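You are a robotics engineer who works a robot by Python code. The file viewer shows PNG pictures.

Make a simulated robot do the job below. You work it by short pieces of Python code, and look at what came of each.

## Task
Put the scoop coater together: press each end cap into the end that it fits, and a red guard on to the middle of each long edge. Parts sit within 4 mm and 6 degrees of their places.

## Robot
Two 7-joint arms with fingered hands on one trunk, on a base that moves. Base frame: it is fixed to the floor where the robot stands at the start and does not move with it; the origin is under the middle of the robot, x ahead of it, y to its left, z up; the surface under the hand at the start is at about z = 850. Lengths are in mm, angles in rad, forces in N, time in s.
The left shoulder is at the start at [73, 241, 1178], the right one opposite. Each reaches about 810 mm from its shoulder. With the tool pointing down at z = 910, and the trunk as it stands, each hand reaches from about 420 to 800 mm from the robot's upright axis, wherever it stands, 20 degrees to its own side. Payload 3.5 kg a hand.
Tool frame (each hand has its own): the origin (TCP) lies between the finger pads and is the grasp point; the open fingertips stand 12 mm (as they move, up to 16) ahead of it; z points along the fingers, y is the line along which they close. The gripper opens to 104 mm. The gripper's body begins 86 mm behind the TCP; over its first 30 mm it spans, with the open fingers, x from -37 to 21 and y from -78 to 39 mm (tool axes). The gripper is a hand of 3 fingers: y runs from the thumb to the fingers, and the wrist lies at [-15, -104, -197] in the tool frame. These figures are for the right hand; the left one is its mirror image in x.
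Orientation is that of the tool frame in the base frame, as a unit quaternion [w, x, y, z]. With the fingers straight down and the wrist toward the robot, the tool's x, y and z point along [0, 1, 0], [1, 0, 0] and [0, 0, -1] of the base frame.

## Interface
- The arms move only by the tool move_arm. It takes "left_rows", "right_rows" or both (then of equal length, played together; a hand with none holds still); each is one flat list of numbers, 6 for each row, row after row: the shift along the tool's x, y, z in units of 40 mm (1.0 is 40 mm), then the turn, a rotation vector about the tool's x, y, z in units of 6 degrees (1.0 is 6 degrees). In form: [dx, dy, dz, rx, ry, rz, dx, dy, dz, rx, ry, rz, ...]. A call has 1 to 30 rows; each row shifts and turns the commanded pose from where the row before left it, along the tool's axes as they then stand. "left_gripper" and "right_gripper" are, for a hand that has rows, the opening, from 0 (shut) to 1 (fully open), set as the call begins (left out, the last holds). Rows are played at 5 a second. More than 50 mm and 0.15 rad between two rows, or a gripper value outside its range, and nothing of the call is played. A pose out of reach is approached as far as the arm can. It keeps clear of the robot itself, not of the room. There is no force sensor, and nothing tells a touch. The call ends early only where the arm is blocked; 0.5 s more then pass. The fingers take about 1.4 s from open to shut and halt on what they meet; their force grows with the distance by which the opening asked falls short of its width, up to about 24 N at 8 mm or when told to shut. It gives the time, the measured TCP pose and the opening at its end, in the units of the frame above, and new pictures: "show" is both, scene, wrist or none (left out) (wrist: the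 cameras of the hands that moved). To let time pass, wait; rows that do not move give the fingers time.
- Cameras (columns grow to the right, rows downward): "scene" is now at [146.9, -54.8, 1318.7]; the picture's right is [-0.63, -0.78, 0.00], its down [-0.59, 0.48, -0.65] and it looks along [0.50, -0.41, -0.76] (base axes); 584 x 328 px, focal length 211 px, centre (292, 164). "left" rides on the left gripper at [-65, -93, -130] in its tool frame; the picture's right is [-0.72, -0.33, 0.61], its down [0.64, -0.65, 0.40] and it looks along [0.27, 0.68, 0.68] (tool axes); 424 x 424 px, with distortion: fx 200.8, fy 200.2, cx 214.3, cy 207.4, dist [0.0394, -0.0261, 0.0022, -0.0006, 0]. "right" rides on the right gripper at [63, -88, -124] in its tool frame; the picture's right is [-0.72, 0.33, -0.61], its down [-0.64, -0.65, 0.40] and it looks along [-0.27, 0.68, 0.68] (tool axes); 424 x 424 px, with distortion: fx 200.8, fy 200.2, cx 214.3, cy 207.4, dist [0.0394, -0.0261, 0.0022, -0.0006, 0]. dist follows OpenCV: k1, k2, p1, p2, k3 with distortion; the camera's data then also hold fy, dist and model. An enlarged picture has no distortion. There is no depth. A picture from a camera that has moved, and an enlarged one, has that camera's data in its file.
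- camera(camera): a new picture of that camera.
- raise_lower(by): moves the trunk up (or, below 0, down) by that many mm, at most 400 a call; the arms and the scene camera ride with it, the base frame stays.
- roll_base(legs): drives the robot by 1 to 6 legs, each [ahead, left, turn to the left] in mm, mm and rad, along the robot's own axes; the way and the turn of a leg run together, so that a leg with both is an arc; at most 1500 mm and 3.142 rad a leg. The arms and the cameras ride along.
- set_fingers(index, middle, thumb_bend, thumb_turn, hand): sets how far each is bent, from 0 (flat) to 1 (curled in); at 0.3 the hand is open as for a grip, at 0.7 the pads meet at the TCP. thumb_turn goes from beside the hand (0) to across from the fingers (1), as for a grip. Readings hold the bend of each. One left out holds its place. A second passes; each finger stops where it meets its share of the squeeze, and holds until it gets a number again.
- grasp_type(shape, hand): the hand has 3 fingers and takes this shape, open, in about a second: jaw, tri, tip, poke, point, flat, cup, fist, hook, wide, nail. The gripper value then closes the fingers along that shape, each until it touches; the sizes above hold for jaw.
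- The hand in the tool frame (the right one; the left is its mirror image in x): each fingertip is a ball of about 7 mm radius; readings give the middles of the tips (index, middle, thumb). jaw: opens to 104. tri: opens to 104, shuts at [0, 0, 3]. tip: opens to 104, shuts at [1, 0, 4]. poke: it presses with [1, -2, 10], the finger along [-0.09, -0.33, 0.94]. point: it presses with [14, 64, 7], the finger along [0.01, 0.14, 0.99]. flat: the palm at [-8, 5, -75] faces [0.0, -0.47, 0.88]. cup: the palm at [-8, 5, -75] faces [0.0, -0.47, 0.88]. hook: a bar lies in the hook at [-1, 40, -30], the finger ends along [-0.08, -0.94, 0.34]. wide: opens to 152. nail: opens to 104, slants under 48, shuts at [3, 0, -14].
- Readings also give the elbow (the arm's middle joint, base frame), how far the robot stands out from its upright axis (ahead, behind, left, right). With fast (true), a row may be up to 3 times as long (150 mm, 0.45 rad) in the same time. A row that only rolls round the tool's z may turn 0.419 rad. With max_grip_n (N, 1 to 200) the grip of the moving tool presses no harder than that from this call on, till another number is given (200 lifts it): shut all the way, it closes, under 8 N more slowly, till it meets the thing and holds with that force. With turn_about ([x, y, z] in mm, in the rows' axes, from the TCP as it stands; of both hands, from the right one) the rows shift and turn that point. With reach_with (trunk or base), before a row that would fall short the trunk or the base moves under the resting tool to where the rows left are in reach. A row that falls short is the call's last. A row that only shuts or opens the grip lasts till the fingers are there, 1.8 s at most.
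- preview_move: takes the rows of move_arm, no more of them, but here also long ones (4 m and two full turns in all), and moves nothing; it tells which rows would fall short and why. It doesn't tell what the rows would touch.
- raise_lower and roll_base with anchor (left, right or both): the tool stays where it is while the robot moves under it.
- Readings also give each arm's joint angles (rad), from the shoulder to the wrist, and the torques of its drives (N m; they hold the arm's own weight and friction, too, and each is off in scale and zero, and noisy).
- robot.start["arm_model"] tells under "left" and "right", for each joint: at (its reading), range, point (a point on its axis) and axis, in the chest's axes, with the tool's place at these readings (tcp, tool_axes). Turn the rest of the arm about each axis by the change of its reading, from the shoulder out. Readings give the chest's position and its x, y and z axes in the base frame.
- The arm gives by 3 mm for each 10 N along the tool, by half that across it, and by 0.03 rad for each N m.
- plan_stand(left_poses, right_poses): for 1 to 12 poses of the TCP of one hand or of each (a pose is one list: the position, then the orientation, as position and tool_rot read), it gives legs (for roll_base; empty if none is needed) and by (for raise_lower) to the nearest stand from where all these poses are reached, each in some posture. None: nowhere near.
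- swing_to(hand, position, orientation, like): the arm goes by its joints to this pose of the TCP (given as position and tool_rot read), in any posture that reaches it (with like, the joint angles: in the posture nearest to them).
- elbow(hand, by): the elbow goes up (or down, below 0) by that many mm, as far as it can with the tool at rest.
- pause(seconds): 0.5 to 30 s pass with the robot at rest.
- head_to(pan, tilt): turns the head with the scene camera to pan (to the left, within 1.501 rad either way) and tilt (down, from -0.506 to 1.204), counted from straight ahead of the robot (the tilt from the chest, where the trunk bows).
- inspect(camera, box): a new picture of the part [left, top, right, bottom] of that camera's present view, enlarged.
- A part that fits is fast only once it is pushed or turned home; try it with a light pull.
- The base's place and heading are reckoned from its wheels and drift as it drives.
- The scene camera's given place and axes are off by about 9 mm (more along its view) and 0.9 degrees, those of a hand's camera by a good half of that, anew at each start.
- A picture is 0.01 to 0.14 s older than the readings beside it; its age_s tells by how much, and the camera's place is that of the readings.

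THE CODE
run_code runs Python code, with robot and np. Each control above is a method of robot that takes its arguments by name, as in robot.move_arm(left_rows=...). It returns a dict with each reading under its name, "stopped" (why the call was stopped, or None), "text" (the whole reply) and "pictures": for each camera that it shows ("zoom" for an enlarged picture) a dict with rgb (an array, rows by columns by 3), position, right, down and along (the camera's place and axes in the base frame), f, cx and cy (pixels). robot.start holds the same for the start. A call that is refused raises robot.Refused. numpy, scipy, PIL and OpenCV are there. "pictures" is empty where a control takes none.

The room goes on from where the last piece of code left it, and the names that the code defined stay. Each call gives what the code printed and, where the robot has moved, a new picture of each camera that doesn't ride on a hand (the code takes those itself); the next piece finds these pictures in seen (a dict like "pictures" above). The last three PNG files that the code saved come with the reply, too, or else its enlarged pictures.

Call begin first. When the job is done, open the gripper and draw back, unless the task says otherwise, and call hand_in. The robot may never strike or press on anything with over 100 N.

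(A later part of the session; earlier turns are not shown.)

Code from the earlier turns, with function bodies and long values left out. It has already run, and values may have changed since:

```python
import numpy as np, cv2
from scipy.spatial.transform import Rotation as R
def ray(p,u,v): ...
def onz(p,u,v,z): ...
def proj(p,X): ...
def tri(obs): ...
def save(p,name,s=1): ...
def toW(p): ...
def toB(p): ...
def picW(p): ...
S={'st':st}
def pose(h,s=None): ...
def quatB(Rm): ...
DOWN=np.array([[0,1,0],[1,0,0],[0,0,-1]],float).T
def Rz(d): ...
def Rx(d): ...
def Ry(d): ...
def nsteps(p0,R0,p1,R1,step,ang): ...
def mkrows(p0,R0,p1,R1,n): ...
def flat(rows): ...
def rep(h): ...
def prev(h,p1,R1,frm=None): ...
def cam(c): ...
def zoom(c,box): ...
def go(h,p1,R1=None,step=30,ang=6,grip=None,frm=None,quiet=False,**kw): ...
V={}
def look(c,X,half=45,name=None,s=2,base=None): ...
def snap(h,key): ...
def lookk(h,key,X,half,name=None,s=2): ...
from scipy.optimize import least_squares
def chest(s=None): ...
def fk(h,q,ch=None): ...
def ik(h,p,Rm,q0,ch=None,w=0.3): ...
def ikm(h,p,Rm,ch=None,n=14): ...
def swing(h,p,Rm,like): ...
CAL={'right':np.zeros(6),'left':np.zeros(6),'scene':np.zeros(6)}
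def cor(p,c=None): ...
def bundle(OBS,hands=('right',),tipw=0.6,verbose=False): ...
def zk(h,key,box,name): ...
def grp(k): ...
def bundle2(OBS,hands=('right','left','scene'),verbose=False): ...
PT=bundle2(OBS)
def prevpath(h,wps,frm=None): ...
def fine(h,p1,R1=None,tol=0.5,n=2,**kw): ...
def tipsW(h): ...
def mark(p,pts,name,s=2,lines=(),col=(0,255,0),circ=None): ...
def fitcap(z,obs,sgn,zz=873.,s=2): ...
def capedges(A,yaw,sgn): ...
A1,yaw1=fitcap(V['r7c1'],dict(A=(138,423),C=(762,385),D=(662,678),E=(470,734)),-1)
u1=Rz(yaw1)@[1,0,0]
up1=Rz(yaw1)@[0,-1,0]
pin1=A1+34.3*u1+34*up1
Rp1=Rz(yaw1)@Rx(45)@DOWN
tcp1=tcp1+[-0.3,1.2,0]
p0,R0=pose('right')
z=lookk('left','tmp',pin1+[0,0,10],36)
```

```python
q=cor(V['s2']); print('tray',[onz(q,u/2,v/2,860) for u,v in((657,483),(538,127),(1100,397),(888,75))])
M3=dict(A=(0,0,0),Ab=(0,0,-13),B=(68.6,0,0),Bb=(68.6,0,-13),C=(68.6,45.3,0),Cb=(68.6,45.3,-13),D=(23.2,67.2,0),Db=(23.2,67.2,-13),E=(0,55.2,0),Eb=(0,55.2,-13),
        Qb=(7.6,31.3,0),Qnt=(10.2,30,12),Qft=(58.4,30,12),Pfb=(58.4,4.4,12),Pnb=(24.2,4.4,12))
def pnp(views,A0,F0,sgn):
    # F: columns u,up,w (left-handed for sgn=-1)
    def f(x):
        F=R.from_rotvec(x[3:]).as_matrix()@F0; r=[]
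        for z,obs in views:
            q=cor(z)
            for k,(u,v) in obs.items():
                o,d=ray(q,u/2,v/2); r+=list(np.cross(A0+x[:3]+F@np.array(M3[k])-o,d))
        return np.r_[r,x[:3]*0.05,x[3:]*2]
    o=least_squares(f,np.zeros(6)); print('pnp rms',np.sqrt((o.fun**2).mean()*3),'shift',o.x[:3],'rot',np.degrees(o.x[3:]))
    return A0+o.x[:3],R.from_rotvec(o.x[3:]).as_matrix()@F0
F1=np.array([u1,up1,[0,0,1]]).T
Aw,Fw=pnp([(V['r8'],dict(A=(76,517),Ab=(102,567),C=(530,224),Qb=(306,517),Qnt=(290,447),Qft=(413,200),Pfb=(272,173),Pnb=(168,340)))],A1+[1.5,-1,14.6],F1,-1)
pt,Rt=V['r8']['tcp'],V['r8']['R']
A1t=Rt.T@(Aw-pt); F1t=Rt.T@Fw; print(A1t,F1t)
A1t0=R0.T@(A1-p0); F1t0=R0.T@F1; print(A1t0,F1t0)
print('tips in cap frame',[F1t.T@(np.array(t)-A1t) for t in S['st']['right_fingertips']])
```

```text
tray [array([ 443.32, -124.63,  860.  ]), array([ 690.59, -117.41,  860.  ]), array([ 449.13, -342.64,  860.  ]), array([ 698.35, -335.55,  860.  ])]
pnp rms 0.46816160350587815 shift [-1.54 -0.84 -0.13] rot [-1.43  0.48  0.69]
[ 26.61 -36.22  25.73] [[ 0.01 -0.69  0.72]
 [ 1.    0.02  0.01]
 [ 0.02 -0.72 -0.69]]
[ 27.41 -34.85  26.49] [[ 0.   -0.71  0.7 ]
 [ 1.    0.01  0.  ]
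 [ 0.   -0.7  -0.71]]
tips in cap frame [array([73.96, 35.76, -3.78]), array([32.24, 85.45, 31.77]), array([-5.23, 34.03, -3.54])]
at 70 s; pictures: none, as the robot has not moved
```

```python
def orth(A):
    u,_,vt=np.linalg.svd(A); return u@vt
F1t=orth(F1t+F1t0); A1t=(A1t*2+A1t0)/3
FT1=np.array([[1,0,0],[0,0,1],[0,1,0]],float).T
def toolfor(Aw,Fw,At,Ft):
    Rm=Fw@Ft.T; return Aw-Rm@At,Rm
TZ=849.6
AT1=np.array([501.2-34.3,-74-12-8,TZ])
pp,Rput1=toolfor(AT1,FT1,A1t,F1t); print(pp,Rput1)
p0,R0=pose('right')
go('right',p0+[0,0,75],R0,step=15)
go('right',[560,-180,975],DOWN,step=25,ang=5); rep('right')
go('right',pp+[0,-5,75],Rput1,step=25,ang=5); rep('right')
go('right',pp+[0,0,35],Rput1,step=10); rep('right')
def capW(h,At,Ft):
    p,Rm=pose(h); return p+Rm@At,Rm@Ft
def capl(A,F):
    E=[('A','B'),('B','C'),('C','D'),('D','E'),('E','A'),('A','Ab'),('B','Bb'),('C','Cb'),('D','Db'),('E','Eb'),('Qnt','Qft'),('Qft','Pfb'),('Pfb','Pnb')]
    return [(A+F@np.array(M3[a]),A+F@np.array(M3[b])) for a,b in E]
TL=[(PT[a],PT[b]) for a,b in(('RNo','LNo'),('RFo','LFo'),('RFi','RFFi'),('RFFi','RSi'),('RNo','RKo'),('LFi','LFFi'),('LFFi','LSi'),('LNo','LKo'))]
A,F=capW('right',A1t,F1t)
z=lookk('right','tmp',pose('right')[0],80); mark(z,[],'a.png',lines=capl(A,F)+TL)
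z=lookk('scene','tmp',[500,-85,895],28); mark(z,[],'b.png',lines=capl(A,F)+TL)
z=lookk('left','tmp',[500,-85,895],40); mark(z,[],'c.png',lines=capl(A,F)+TL)
```

```text
[502.26 -94.83 887.36] [[ 0.    1.    0.01]
 [ 0.71  0.   -0.7 ]
 [-0.7   0.01 -0.71]]
right at [ 621.2  -264.39  960.5 ] err [-0.65  0.86 -1.6 ] rot err deg [-0.15 -0.01 -0.01] grip 63.5 t 71.1
right at [ 559.91 -180.23  976.8 ] err [-0.09 -0.23  1.8 ] rot err deg [ 0.57 -0.01 -0.05] grip 63.7 t 73.8
right p [ 559.91 -180.23  976.8 ] x [0.   1.   0.01] y [ 1. -0.  0.] z [ 0.    0.01 -1.  ] grip 63.7 j [1.758, 0.787, -1.628, 1.897, 0.991, -1.262, 1.22] el [ 309. -433. 1182.] stopped None
right at [499.51 -99.36 961.9 ] err [-2.75  0.48 -0.46] rot err deg [-0.23  0.15  0.01] grip 63.2 t 76.4
right p [499.51 -99.36 961.9 ] x [ 0.    0.71 -0.7 ] y [1.   0.   0.01] z [ 0.01 -0.7  -0.71] grip 63.2 j [1.873, 0.059, -1.955, 1.714, 1.005, -1.897, 1.351] el [ 376. -229. 1214.] stopped None
right at [502.58 -95.01 923.3 ] err [ 0.32 -0.17  0.94] rot err deg [ 0.24 -0.02  0.1 ] grip 63.2 t 77.5
right p [502.58 -95.01 923.3 ] x [ 0.    0.72 -0.7 ] y [1.   0.01 0.01] z [ 0.01 -0.7  -0.72] grip 63.2 j [1.791, 0.03, -1.998, 1.653, 0.942, -1.857, 1.379] el [ 377. -224. 1190.] stopped None
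at 78 s; pictures: scene, a.png, b.png, c.png
```

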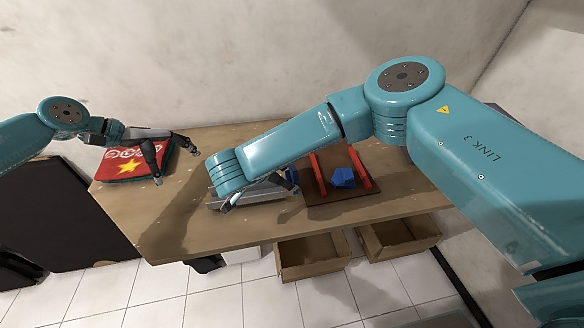

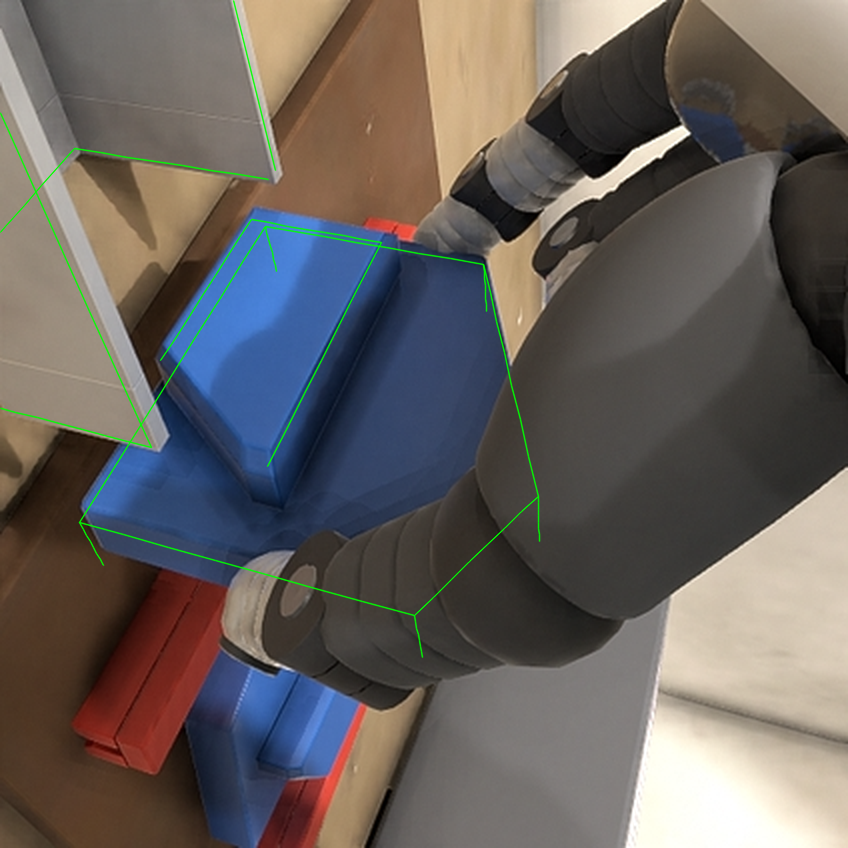

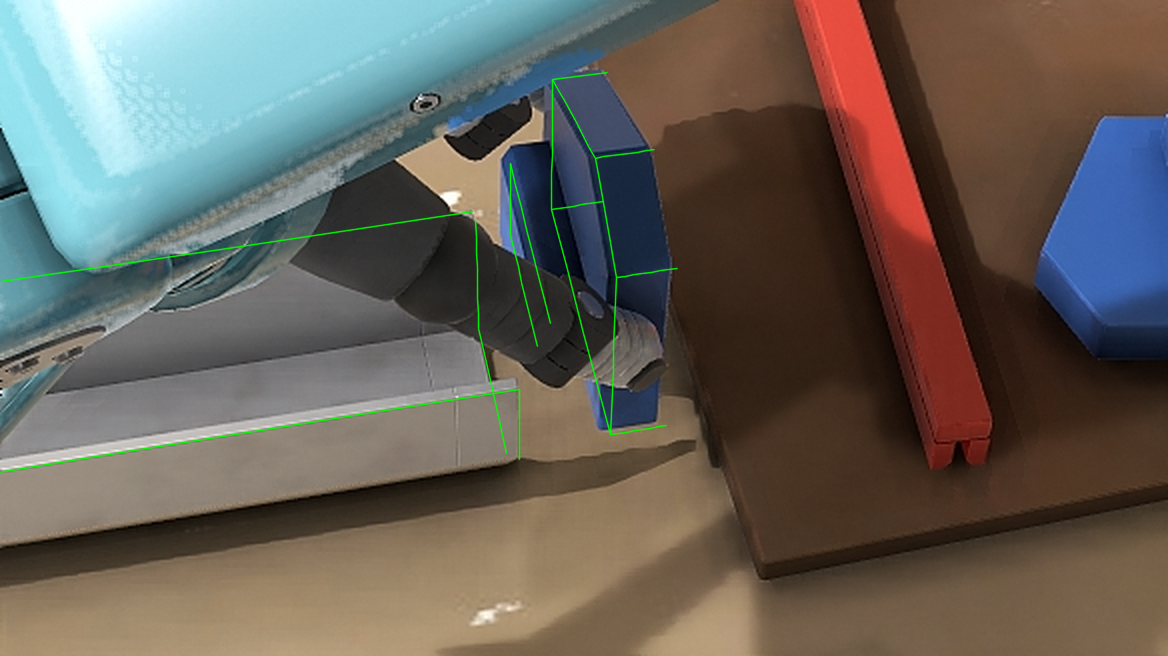

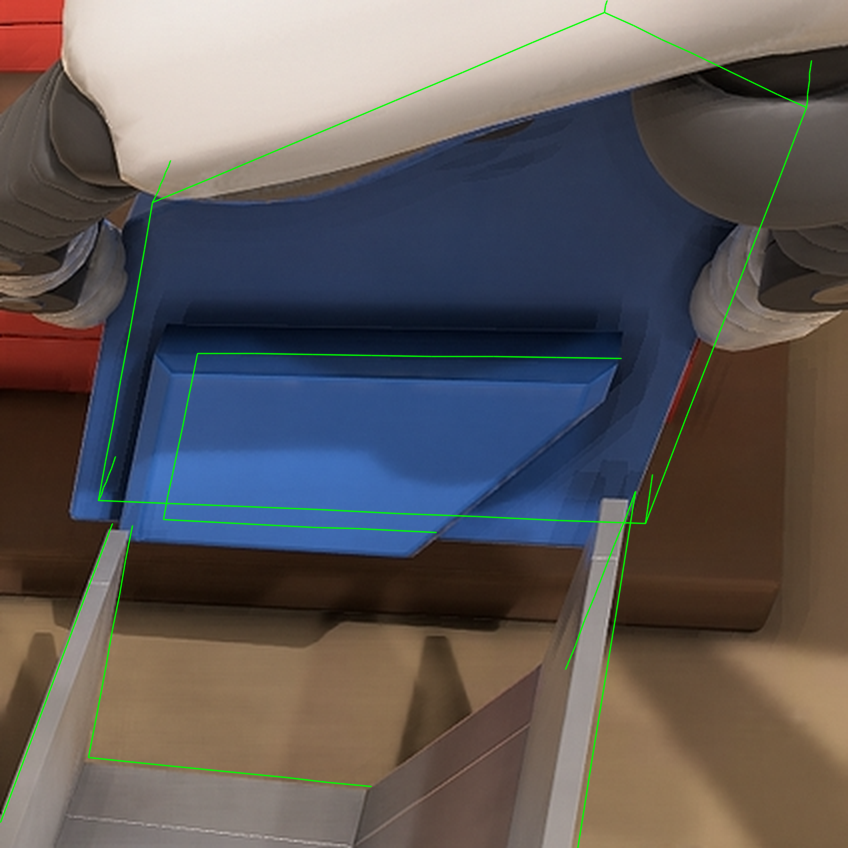

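```python
pp=pp+[-2.3,-1,0]
go('right',pp+[0,0,9],Rput1,step=6); rep('right')
A,F=capW('right',A1t,F1t); print(A,F)
z=lookk('right','r9',pose('right')[0]+[0,10,-10],80); mark(z,[],'a.png')
z=lookk('scene','s3',[500,-85,880],28); mark(z,[],'b.png')
z=lookk('left','l3',[500,-85,880],40); mark(z,[],'c.png')
```

```text
right at [501.81 -95.21 896.9 ] err [1.85 0.62 0.54] rot err deg [-0.23  0.15  0.01] grip 63.2 t 79.0
right p [501.81 -95.21 896.9 ] x [ 0.    0.71 -0.7 ] y [1.   0.   0.01] z [ 0.01 -0.7  -0.71] grip 63.2 j [1.763, 0.005, -2.053, 1.628, 0.934, -1.827, 1.415] el [ 372. -216. 1176.] stopped None
[466.35 -94.54 859.23] [[ 1.  0. -0.]
 [ 0.  0.  1.]
 [-0.  1. -0.]]
at 79 s; pictures: scene, a.png, b.png, c.png
```

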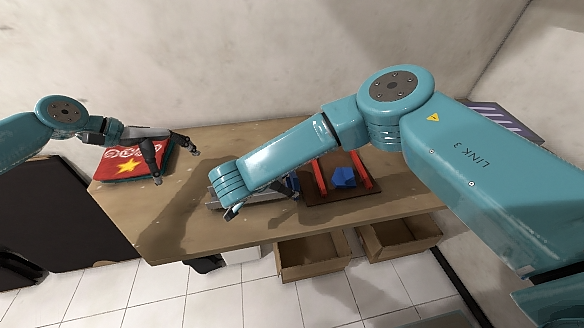

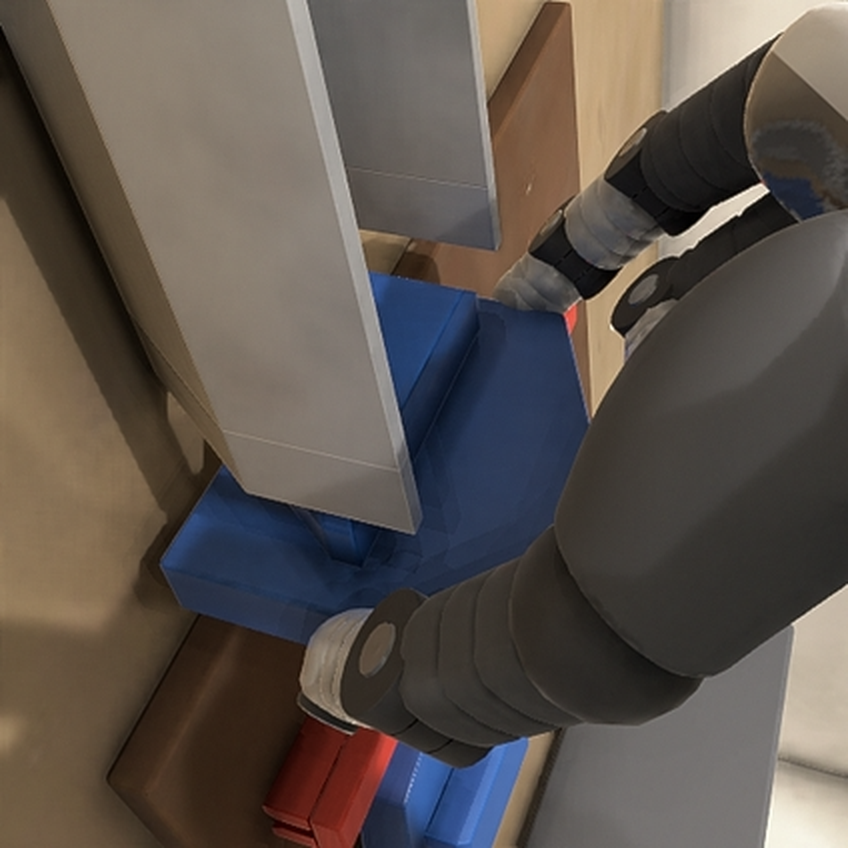

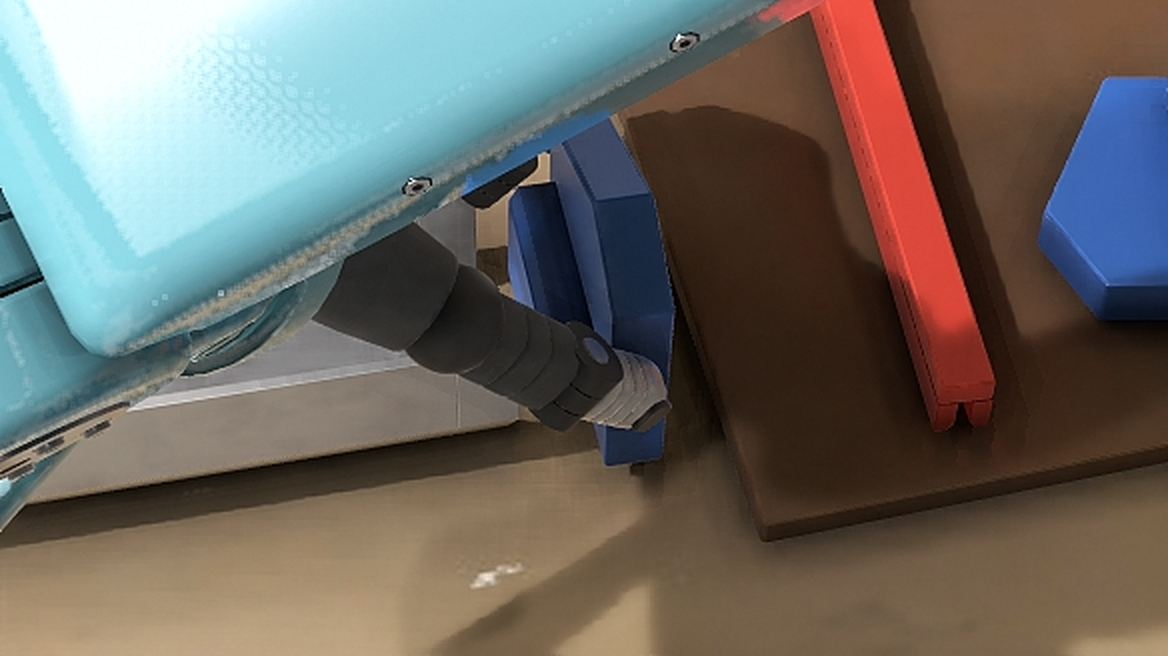

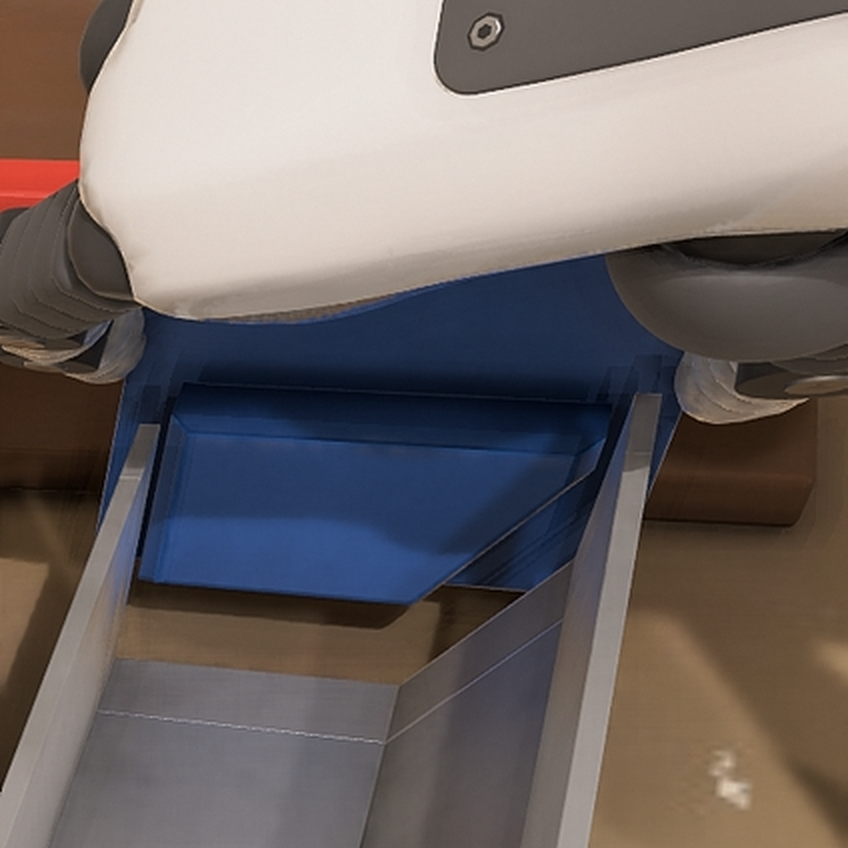

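```python
TM={}
for e,y in(('R',-74.2),('L',126.0)):
    for k,(x,zz) in dict(No=(471.5,901.4),Ni=(474.3,901.4),Ko=(471.5,874.8),Ki=(474.3,875.6),Si=(490.0,852.4),FFi=(528.6,852.4),Fi=(528.6,893.4),Fo=(531.4,893.4)).items(): TM[e+k]=np.array([x,y,zz])
M3['Qfb']=(61.0,31.3,0)
def relpnp(views,A0,F0,model=M3,ref=TM):
    n=len(views)
    def f(x):
        F=R.from_rotvec(x[3:6]).as_matrix()@F0; r=[]
        for i,(z,obs) in enumerate(views):
            c=x[6+6*i:12+6*i]; q=cor(z,CAL[z['hand']]+c)
            for k,(u,v) in obs.items():
                X=ref[k] if k in ref else A0+x[:3]+F@np.array(model[k])
                o,d=ray(q,u/2,v/2); r+=list(np.cross(X-o,d)/0.3)
            r+=list(c/np.array([1.5,1.5,1.5,.3,.3,.3]))
        return np.r_[r,x[:3]*0.1,x[3:6]*10]
    o=least_squares(f,np.zeros(6+6*n)); x=o.x
    print('rms',0.3*np.sqrt((o.fun**2).mean()*3),'shift',x[:3],'rot',np.degrees(x[3:6]),'cams',x[6:].reshape(-1,6))
    return A0+x[:3],R.from_rotvec(x[3:6]).as_matrix()@F0
Am,Fm=relpnp([(V['r9'],dict(RNo=(412,533),RNi=(421,525),RKo=(245,491),RFi=(495,250),RFo=(502,246),A=(160,565),Ab=(183,609),C=(563,313),Qb=(361,567))),
 (V['s3'],dict(RKo=(519,421),A=(605,465),Ab=(661,461),D=(598,199),Db=(653,194),E=(613,317),Eb=(673,312))),
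 (V['l3'],dict(RFo=(138,424),RFi=(159,425),RNi=(636,393),RNo=(661,394),RFFi=(116,659),RSi=(399,686),Qfb=(183,382),Qb=(613,405),Qft=(186,433),Pfb=(155,581),Pnb=(410,603),Qnt=(580,452)))],A,F)
print(Am,Am+Fm@[34.3,0,0],Am+Fm@[34.3,17,12],np.degrees(R.from_matrix(Fm@FT1.T).as_rotvec()))
```

```text
rms 0.3762656372000423 shift [ 0.81  1.28 -1.91] rot [ 1.08  0.18 -0.79] cams [[-2.18 -0.49  0.85 -0.11 -0.34  0.01]
 [ 0.01  0.4   0.93 -0.01 -0.04 -0.27]
 [ 0.73 -0.19  0.29  0.06  0.02 -0.06]]
[467.16 -93.25 857.32] [501.46 -93.72 857.12] [501.72 -81.97 874.3 ] [ 0.85  0.33 -0.78]
at 79 s; pictures: none, as the robot has not moved
```

```python
def rel(h,d,rv=(0,0,0),step=4,**kw):
    p0,R0=pose(h); return go(h,p0+np.array(d,float),R.from_rotvec(np.radians(rv)).as_matrix()@R0,step=step,**kw)
rel('right',[0,3,-6.8],(-0.8,-0.3,0.7),step=2.5)
rel('right',[0,4,0],step=2)
A,F=capW('right',A1t,F1t); print(A)
z=lookk('right','r10',pose('right')[0]+[0,10,-10],80); mark(z,[],'a.png')
z=lookk('left','l4',[500,-80,875],36); mark(z,[],'c.png')
```

```text
right at [501.79 -93.98 888.3 ] err [-0.02 -1.76 -1.8 ] rot err deg [ 0.15 -0.09 -0.14] grip 63.1 t 80.0
right at [500.64 -89.32 889.3 ] err [-1.15  0.66  1.  ] rot err deg [0. 0. 0.] grip 63.1 t 80.7
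[465.43 -89.41 851.39]
at 81 s; pictures: scene, a.png, c.png
```

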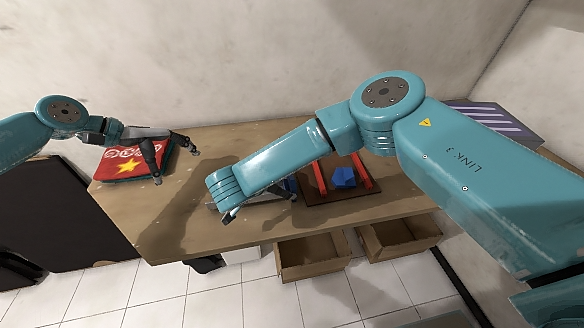

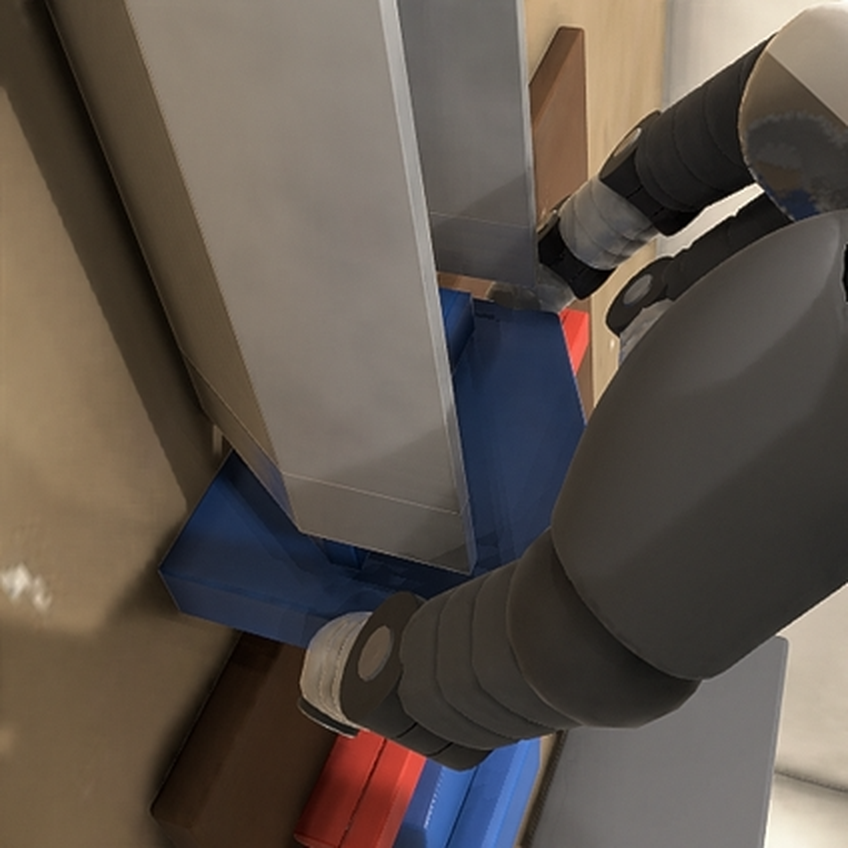

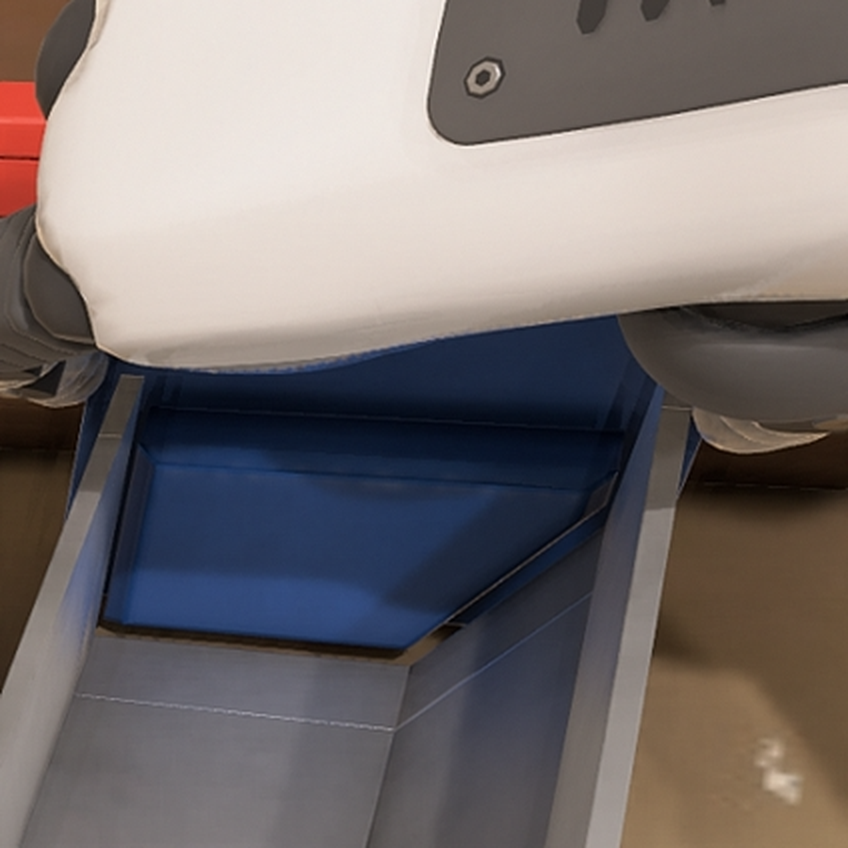

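```python
zb=zoom('left',[280,210,370,300]); save(zb,'a.png',2)
rel('right',[0,6,0],step=1.5)
A,F=capW('right',A1t,F1t); print(A)
z=lookk('right','r11',pose('right')[0]+[0,10,-10],80); mark(z,[],'a.png',lines=TL)
z=lookk('left','l5',[500,-80,875],36); mark(z,[],'b.png',lines=TL)
z=lookk('scene','s4',[500,-85,880],28); mark(z,[],'c.png',lines=TL)
```

```text
right at [500.46 -82.53 889.4 ] err [-0.17  0.79  0.1 ] rot err deg [0. 0. 0.] grip 62.8 t 82.0
[465.26 -82.62 851.49]
at 82 s; pictures: scene, a.png, b.png, c.png
```

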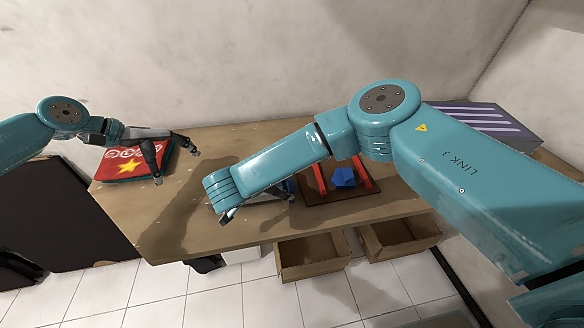

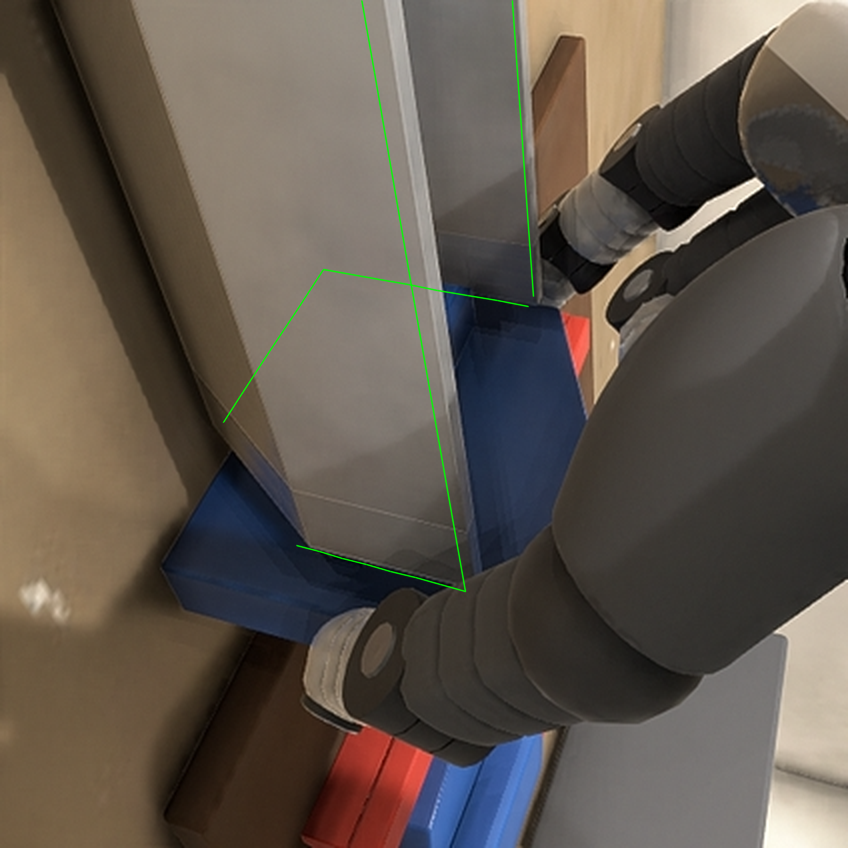

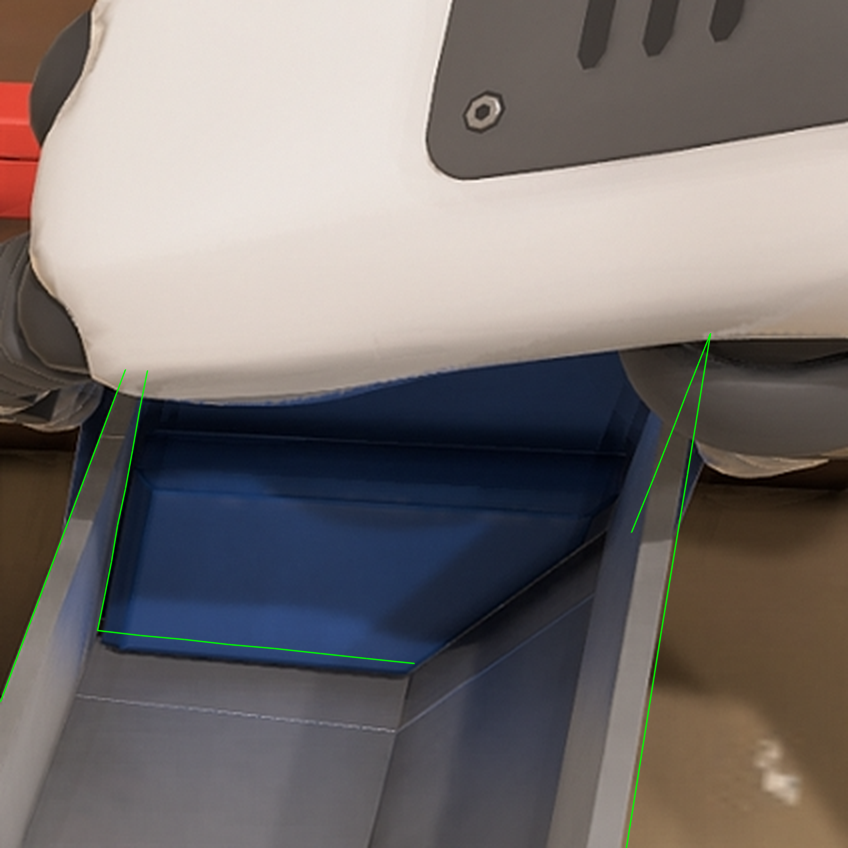

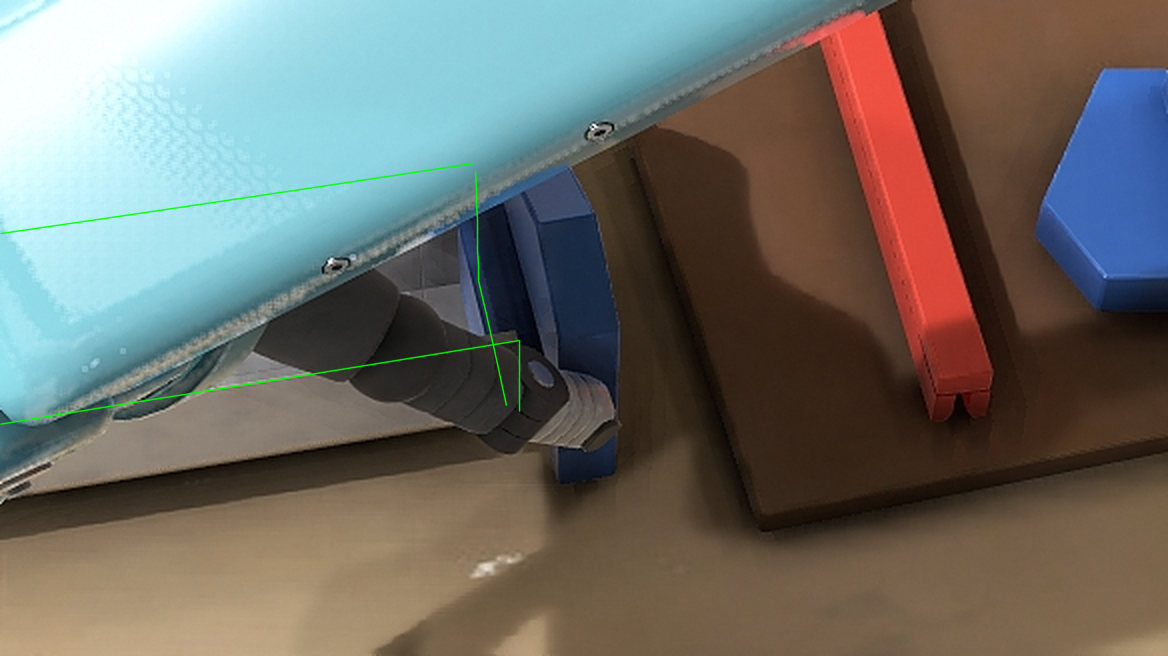

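```python
rel('right',[0,5,0],step=1.25)
A,F=capW('right',A1t,F1t); print(A)
z=lookk('right','r11',pose('right')[0]+[0,10,-10],80); mark(z,[],'a.png',lines=TL)
z=lookk('left','l5',[500,-80,875],36); mark(z,[],'b.png',lines=TL)
z=zoom('left',[280,210,370,300]); z['hand']='left'; mark(z,[],'c.png',lines=TL)
```

```text
right at [500.78 -77.16 890.  ] err [0.32 0.37 0.6 ] rot err deg [0.09 0.12 0.05] grip 63.6 t 83.1
[465.5  -77.22 852.17]
at 83 s; pictures: scene, a.png, b.png, c.png
```

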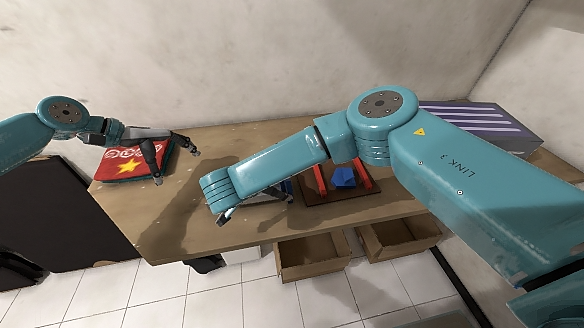

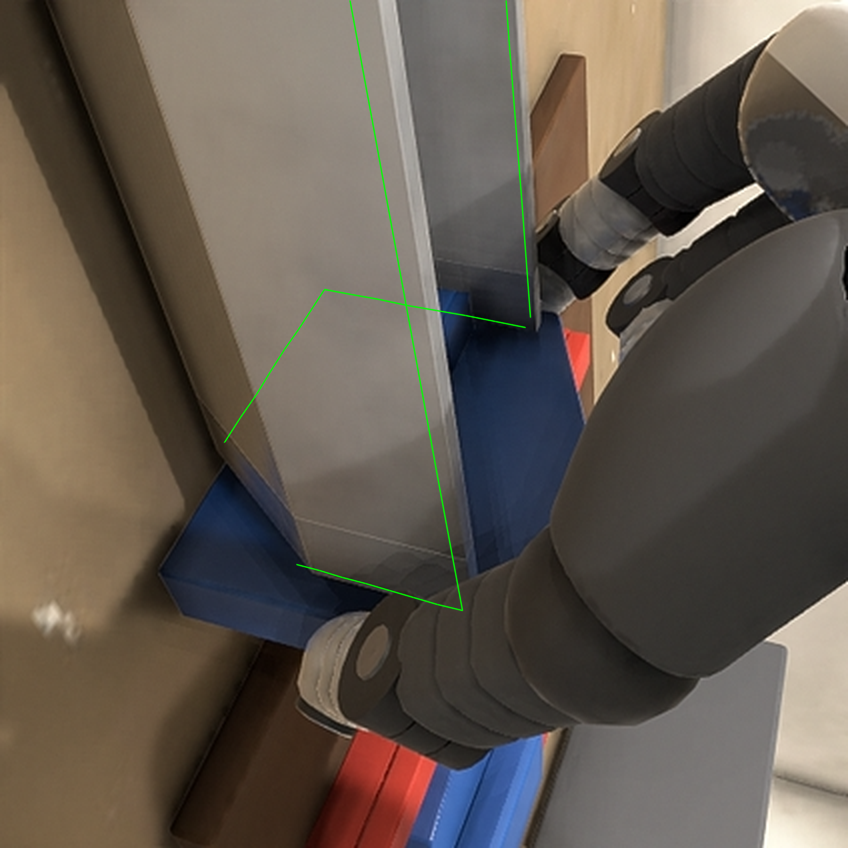

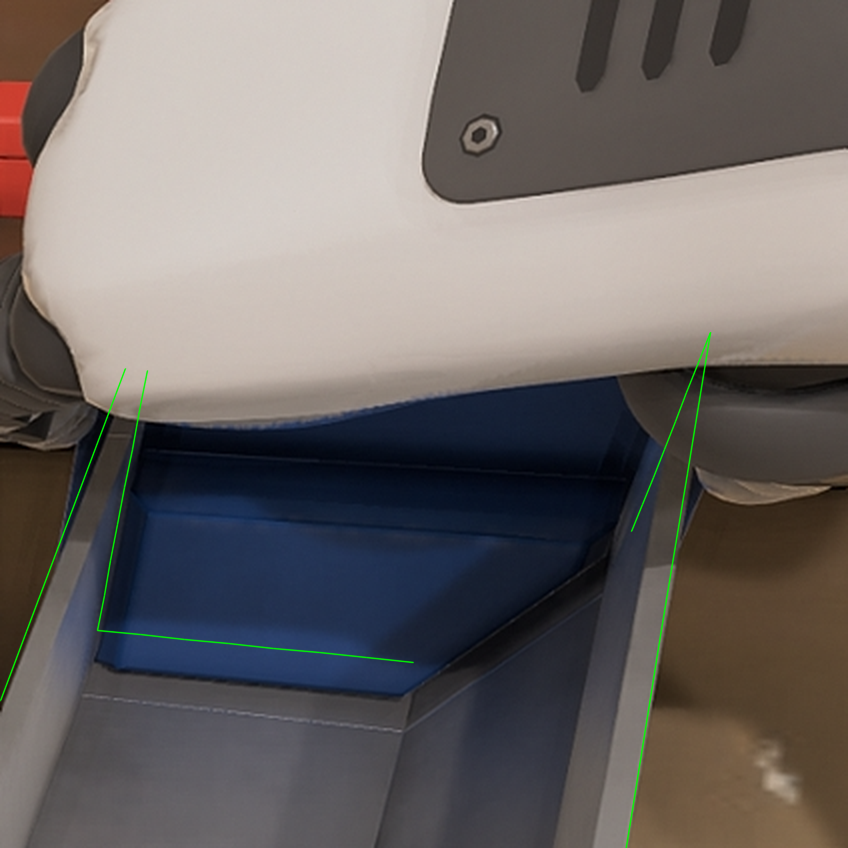

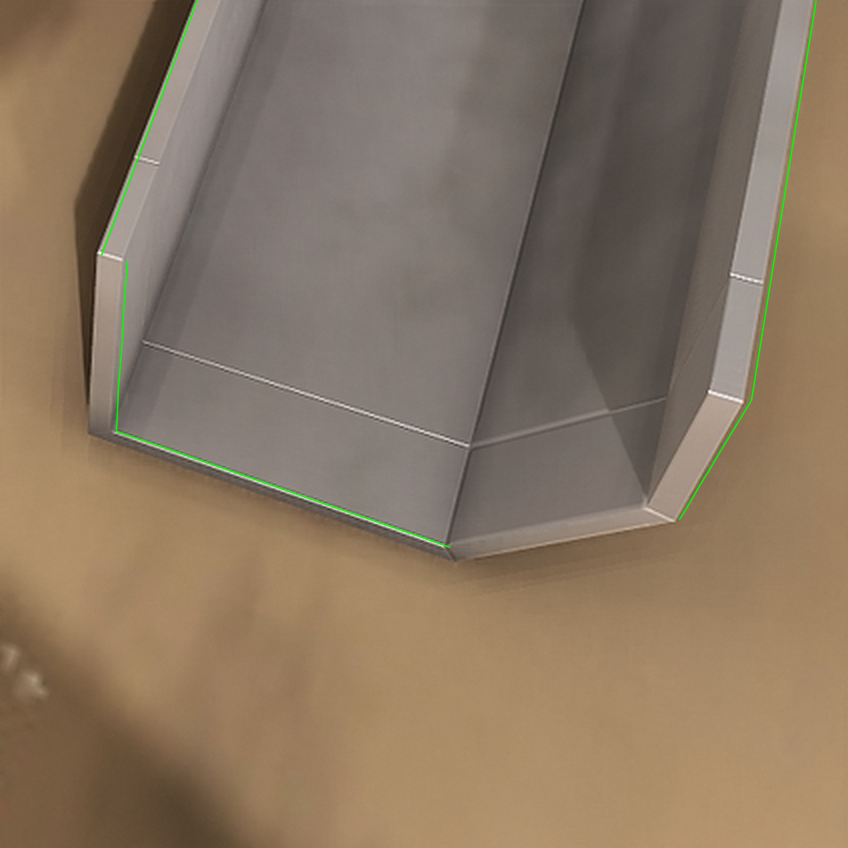

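```python
rel('right',[0,4,0],step=1.0)
A,F=capW('right',A1t,F1t); print(A)
z=lookk('right','r11',pose('right')[0]+[0,10,-10],80); mark(z,[],'a.png',lines=TL)
z=lookk('left','l5',[500,-80,875],36); mark(z,[],'b.png',lines=TL)
z=zoom('left',[280,210,370,300]); z['hand']='left'; mark(z,[],'c.png',lines=TL)
```

```text
right at [500.56 -73.28 890.3 ] err [-0.22 -0.12  0.3 ] rot err deg [-0.08  0.06 -0.03] grip 63.6 t 84.3
[465.24 -73.38 852.5 ]
at 84 s; pictures: scene, a.png, b.png, c.png
```

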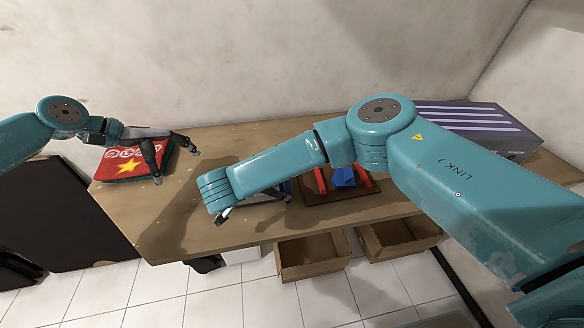

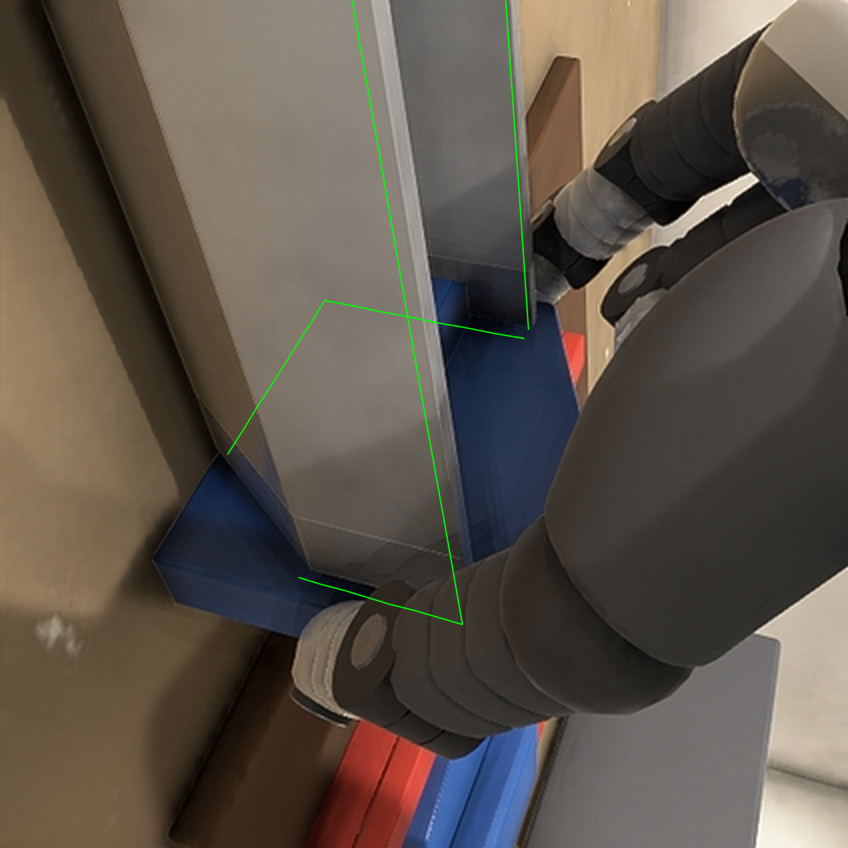

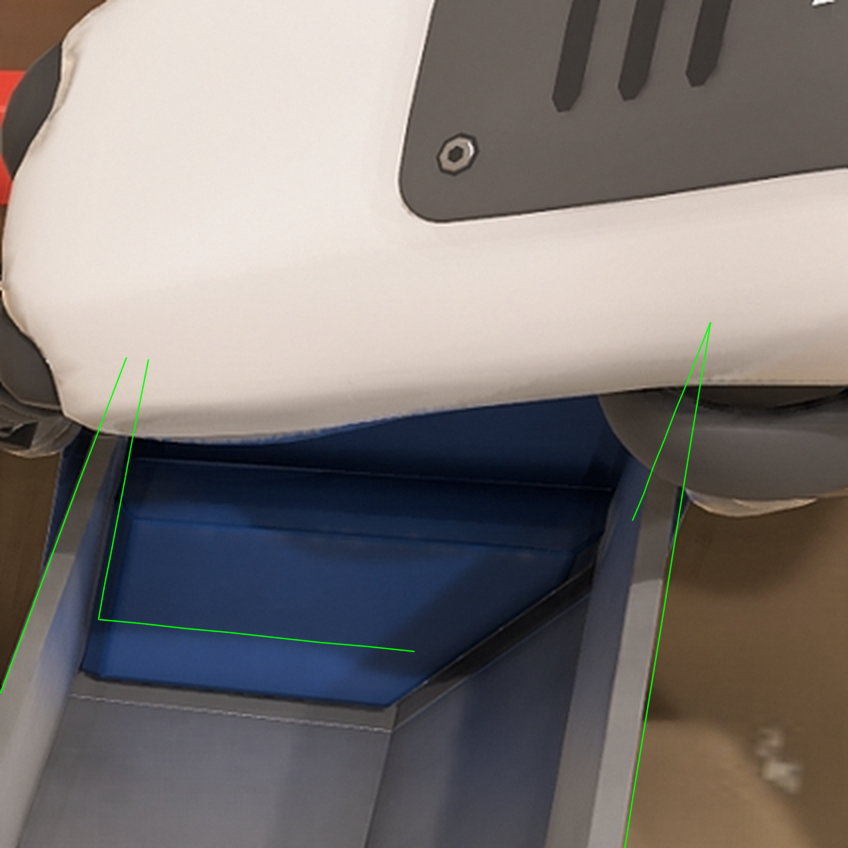

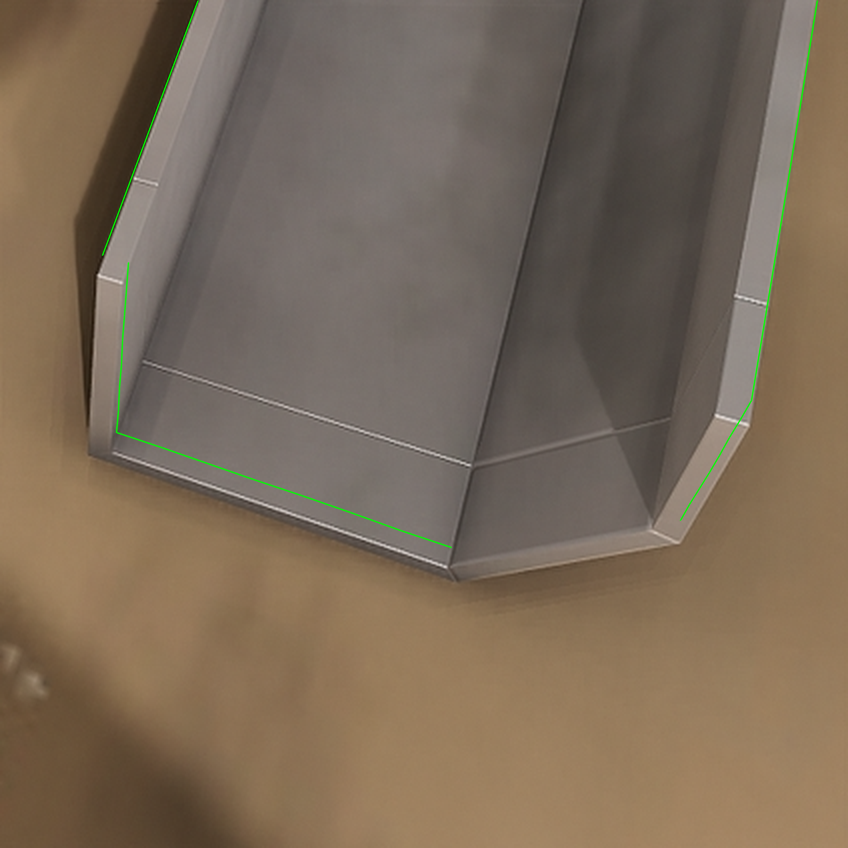

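```python
S['st']=robot.move_arm(right_rows=[0]*6,right_gripper=0.82); rep('right')
rel('right',[0,6,70],step=10)
go('right',[520,-150,985],DOWN,step=25); rep('right')
z=lookk('right','r12',[500,-75,880],55,'a.png')
z=lookk('scene','s5',[500,-75,880],28,'b.png')
z=lookk('left','l6',[500,-75,880],36,'c.png')
```

```text
right p [500.65 -72.85 890.2 ] x [ 0.    0.7  -0.71] y [1.   0.01 0.01] z [ 0.02 -0.71 -0.7 ] grip 86.0 j [1.628, -0.028, -1.939, 1.539, 0.791, -1.918, 1.321] el [ 371. -206. 1139.] stopped None
right at [500.95 -67.79 958.5 ] err [ 0.3  -0.95 -1.7 ] rot err deg [0. 0. 0.] grip 86.0 t 87.8
right at [ 520.34 -147.5   985.6 ] err [0.34 2.5  0.6 ] rot err deg [0.   0.   0.37] grip 86.0 t 89.9
right p [ 520.34 -147.5   985.6 ] x [-0.01  1.    0.  ] y [1.   0.01 0.  ] z [ 0.  0. -1.] grip 86.0 j [1.806, 0.749, -1.658, 2.044, 0.983, -1.356, 1.372] el [ 312. -422. 1197.] stopped None
at 90 s; pictures: scene, a.png, b.png, c.png
```

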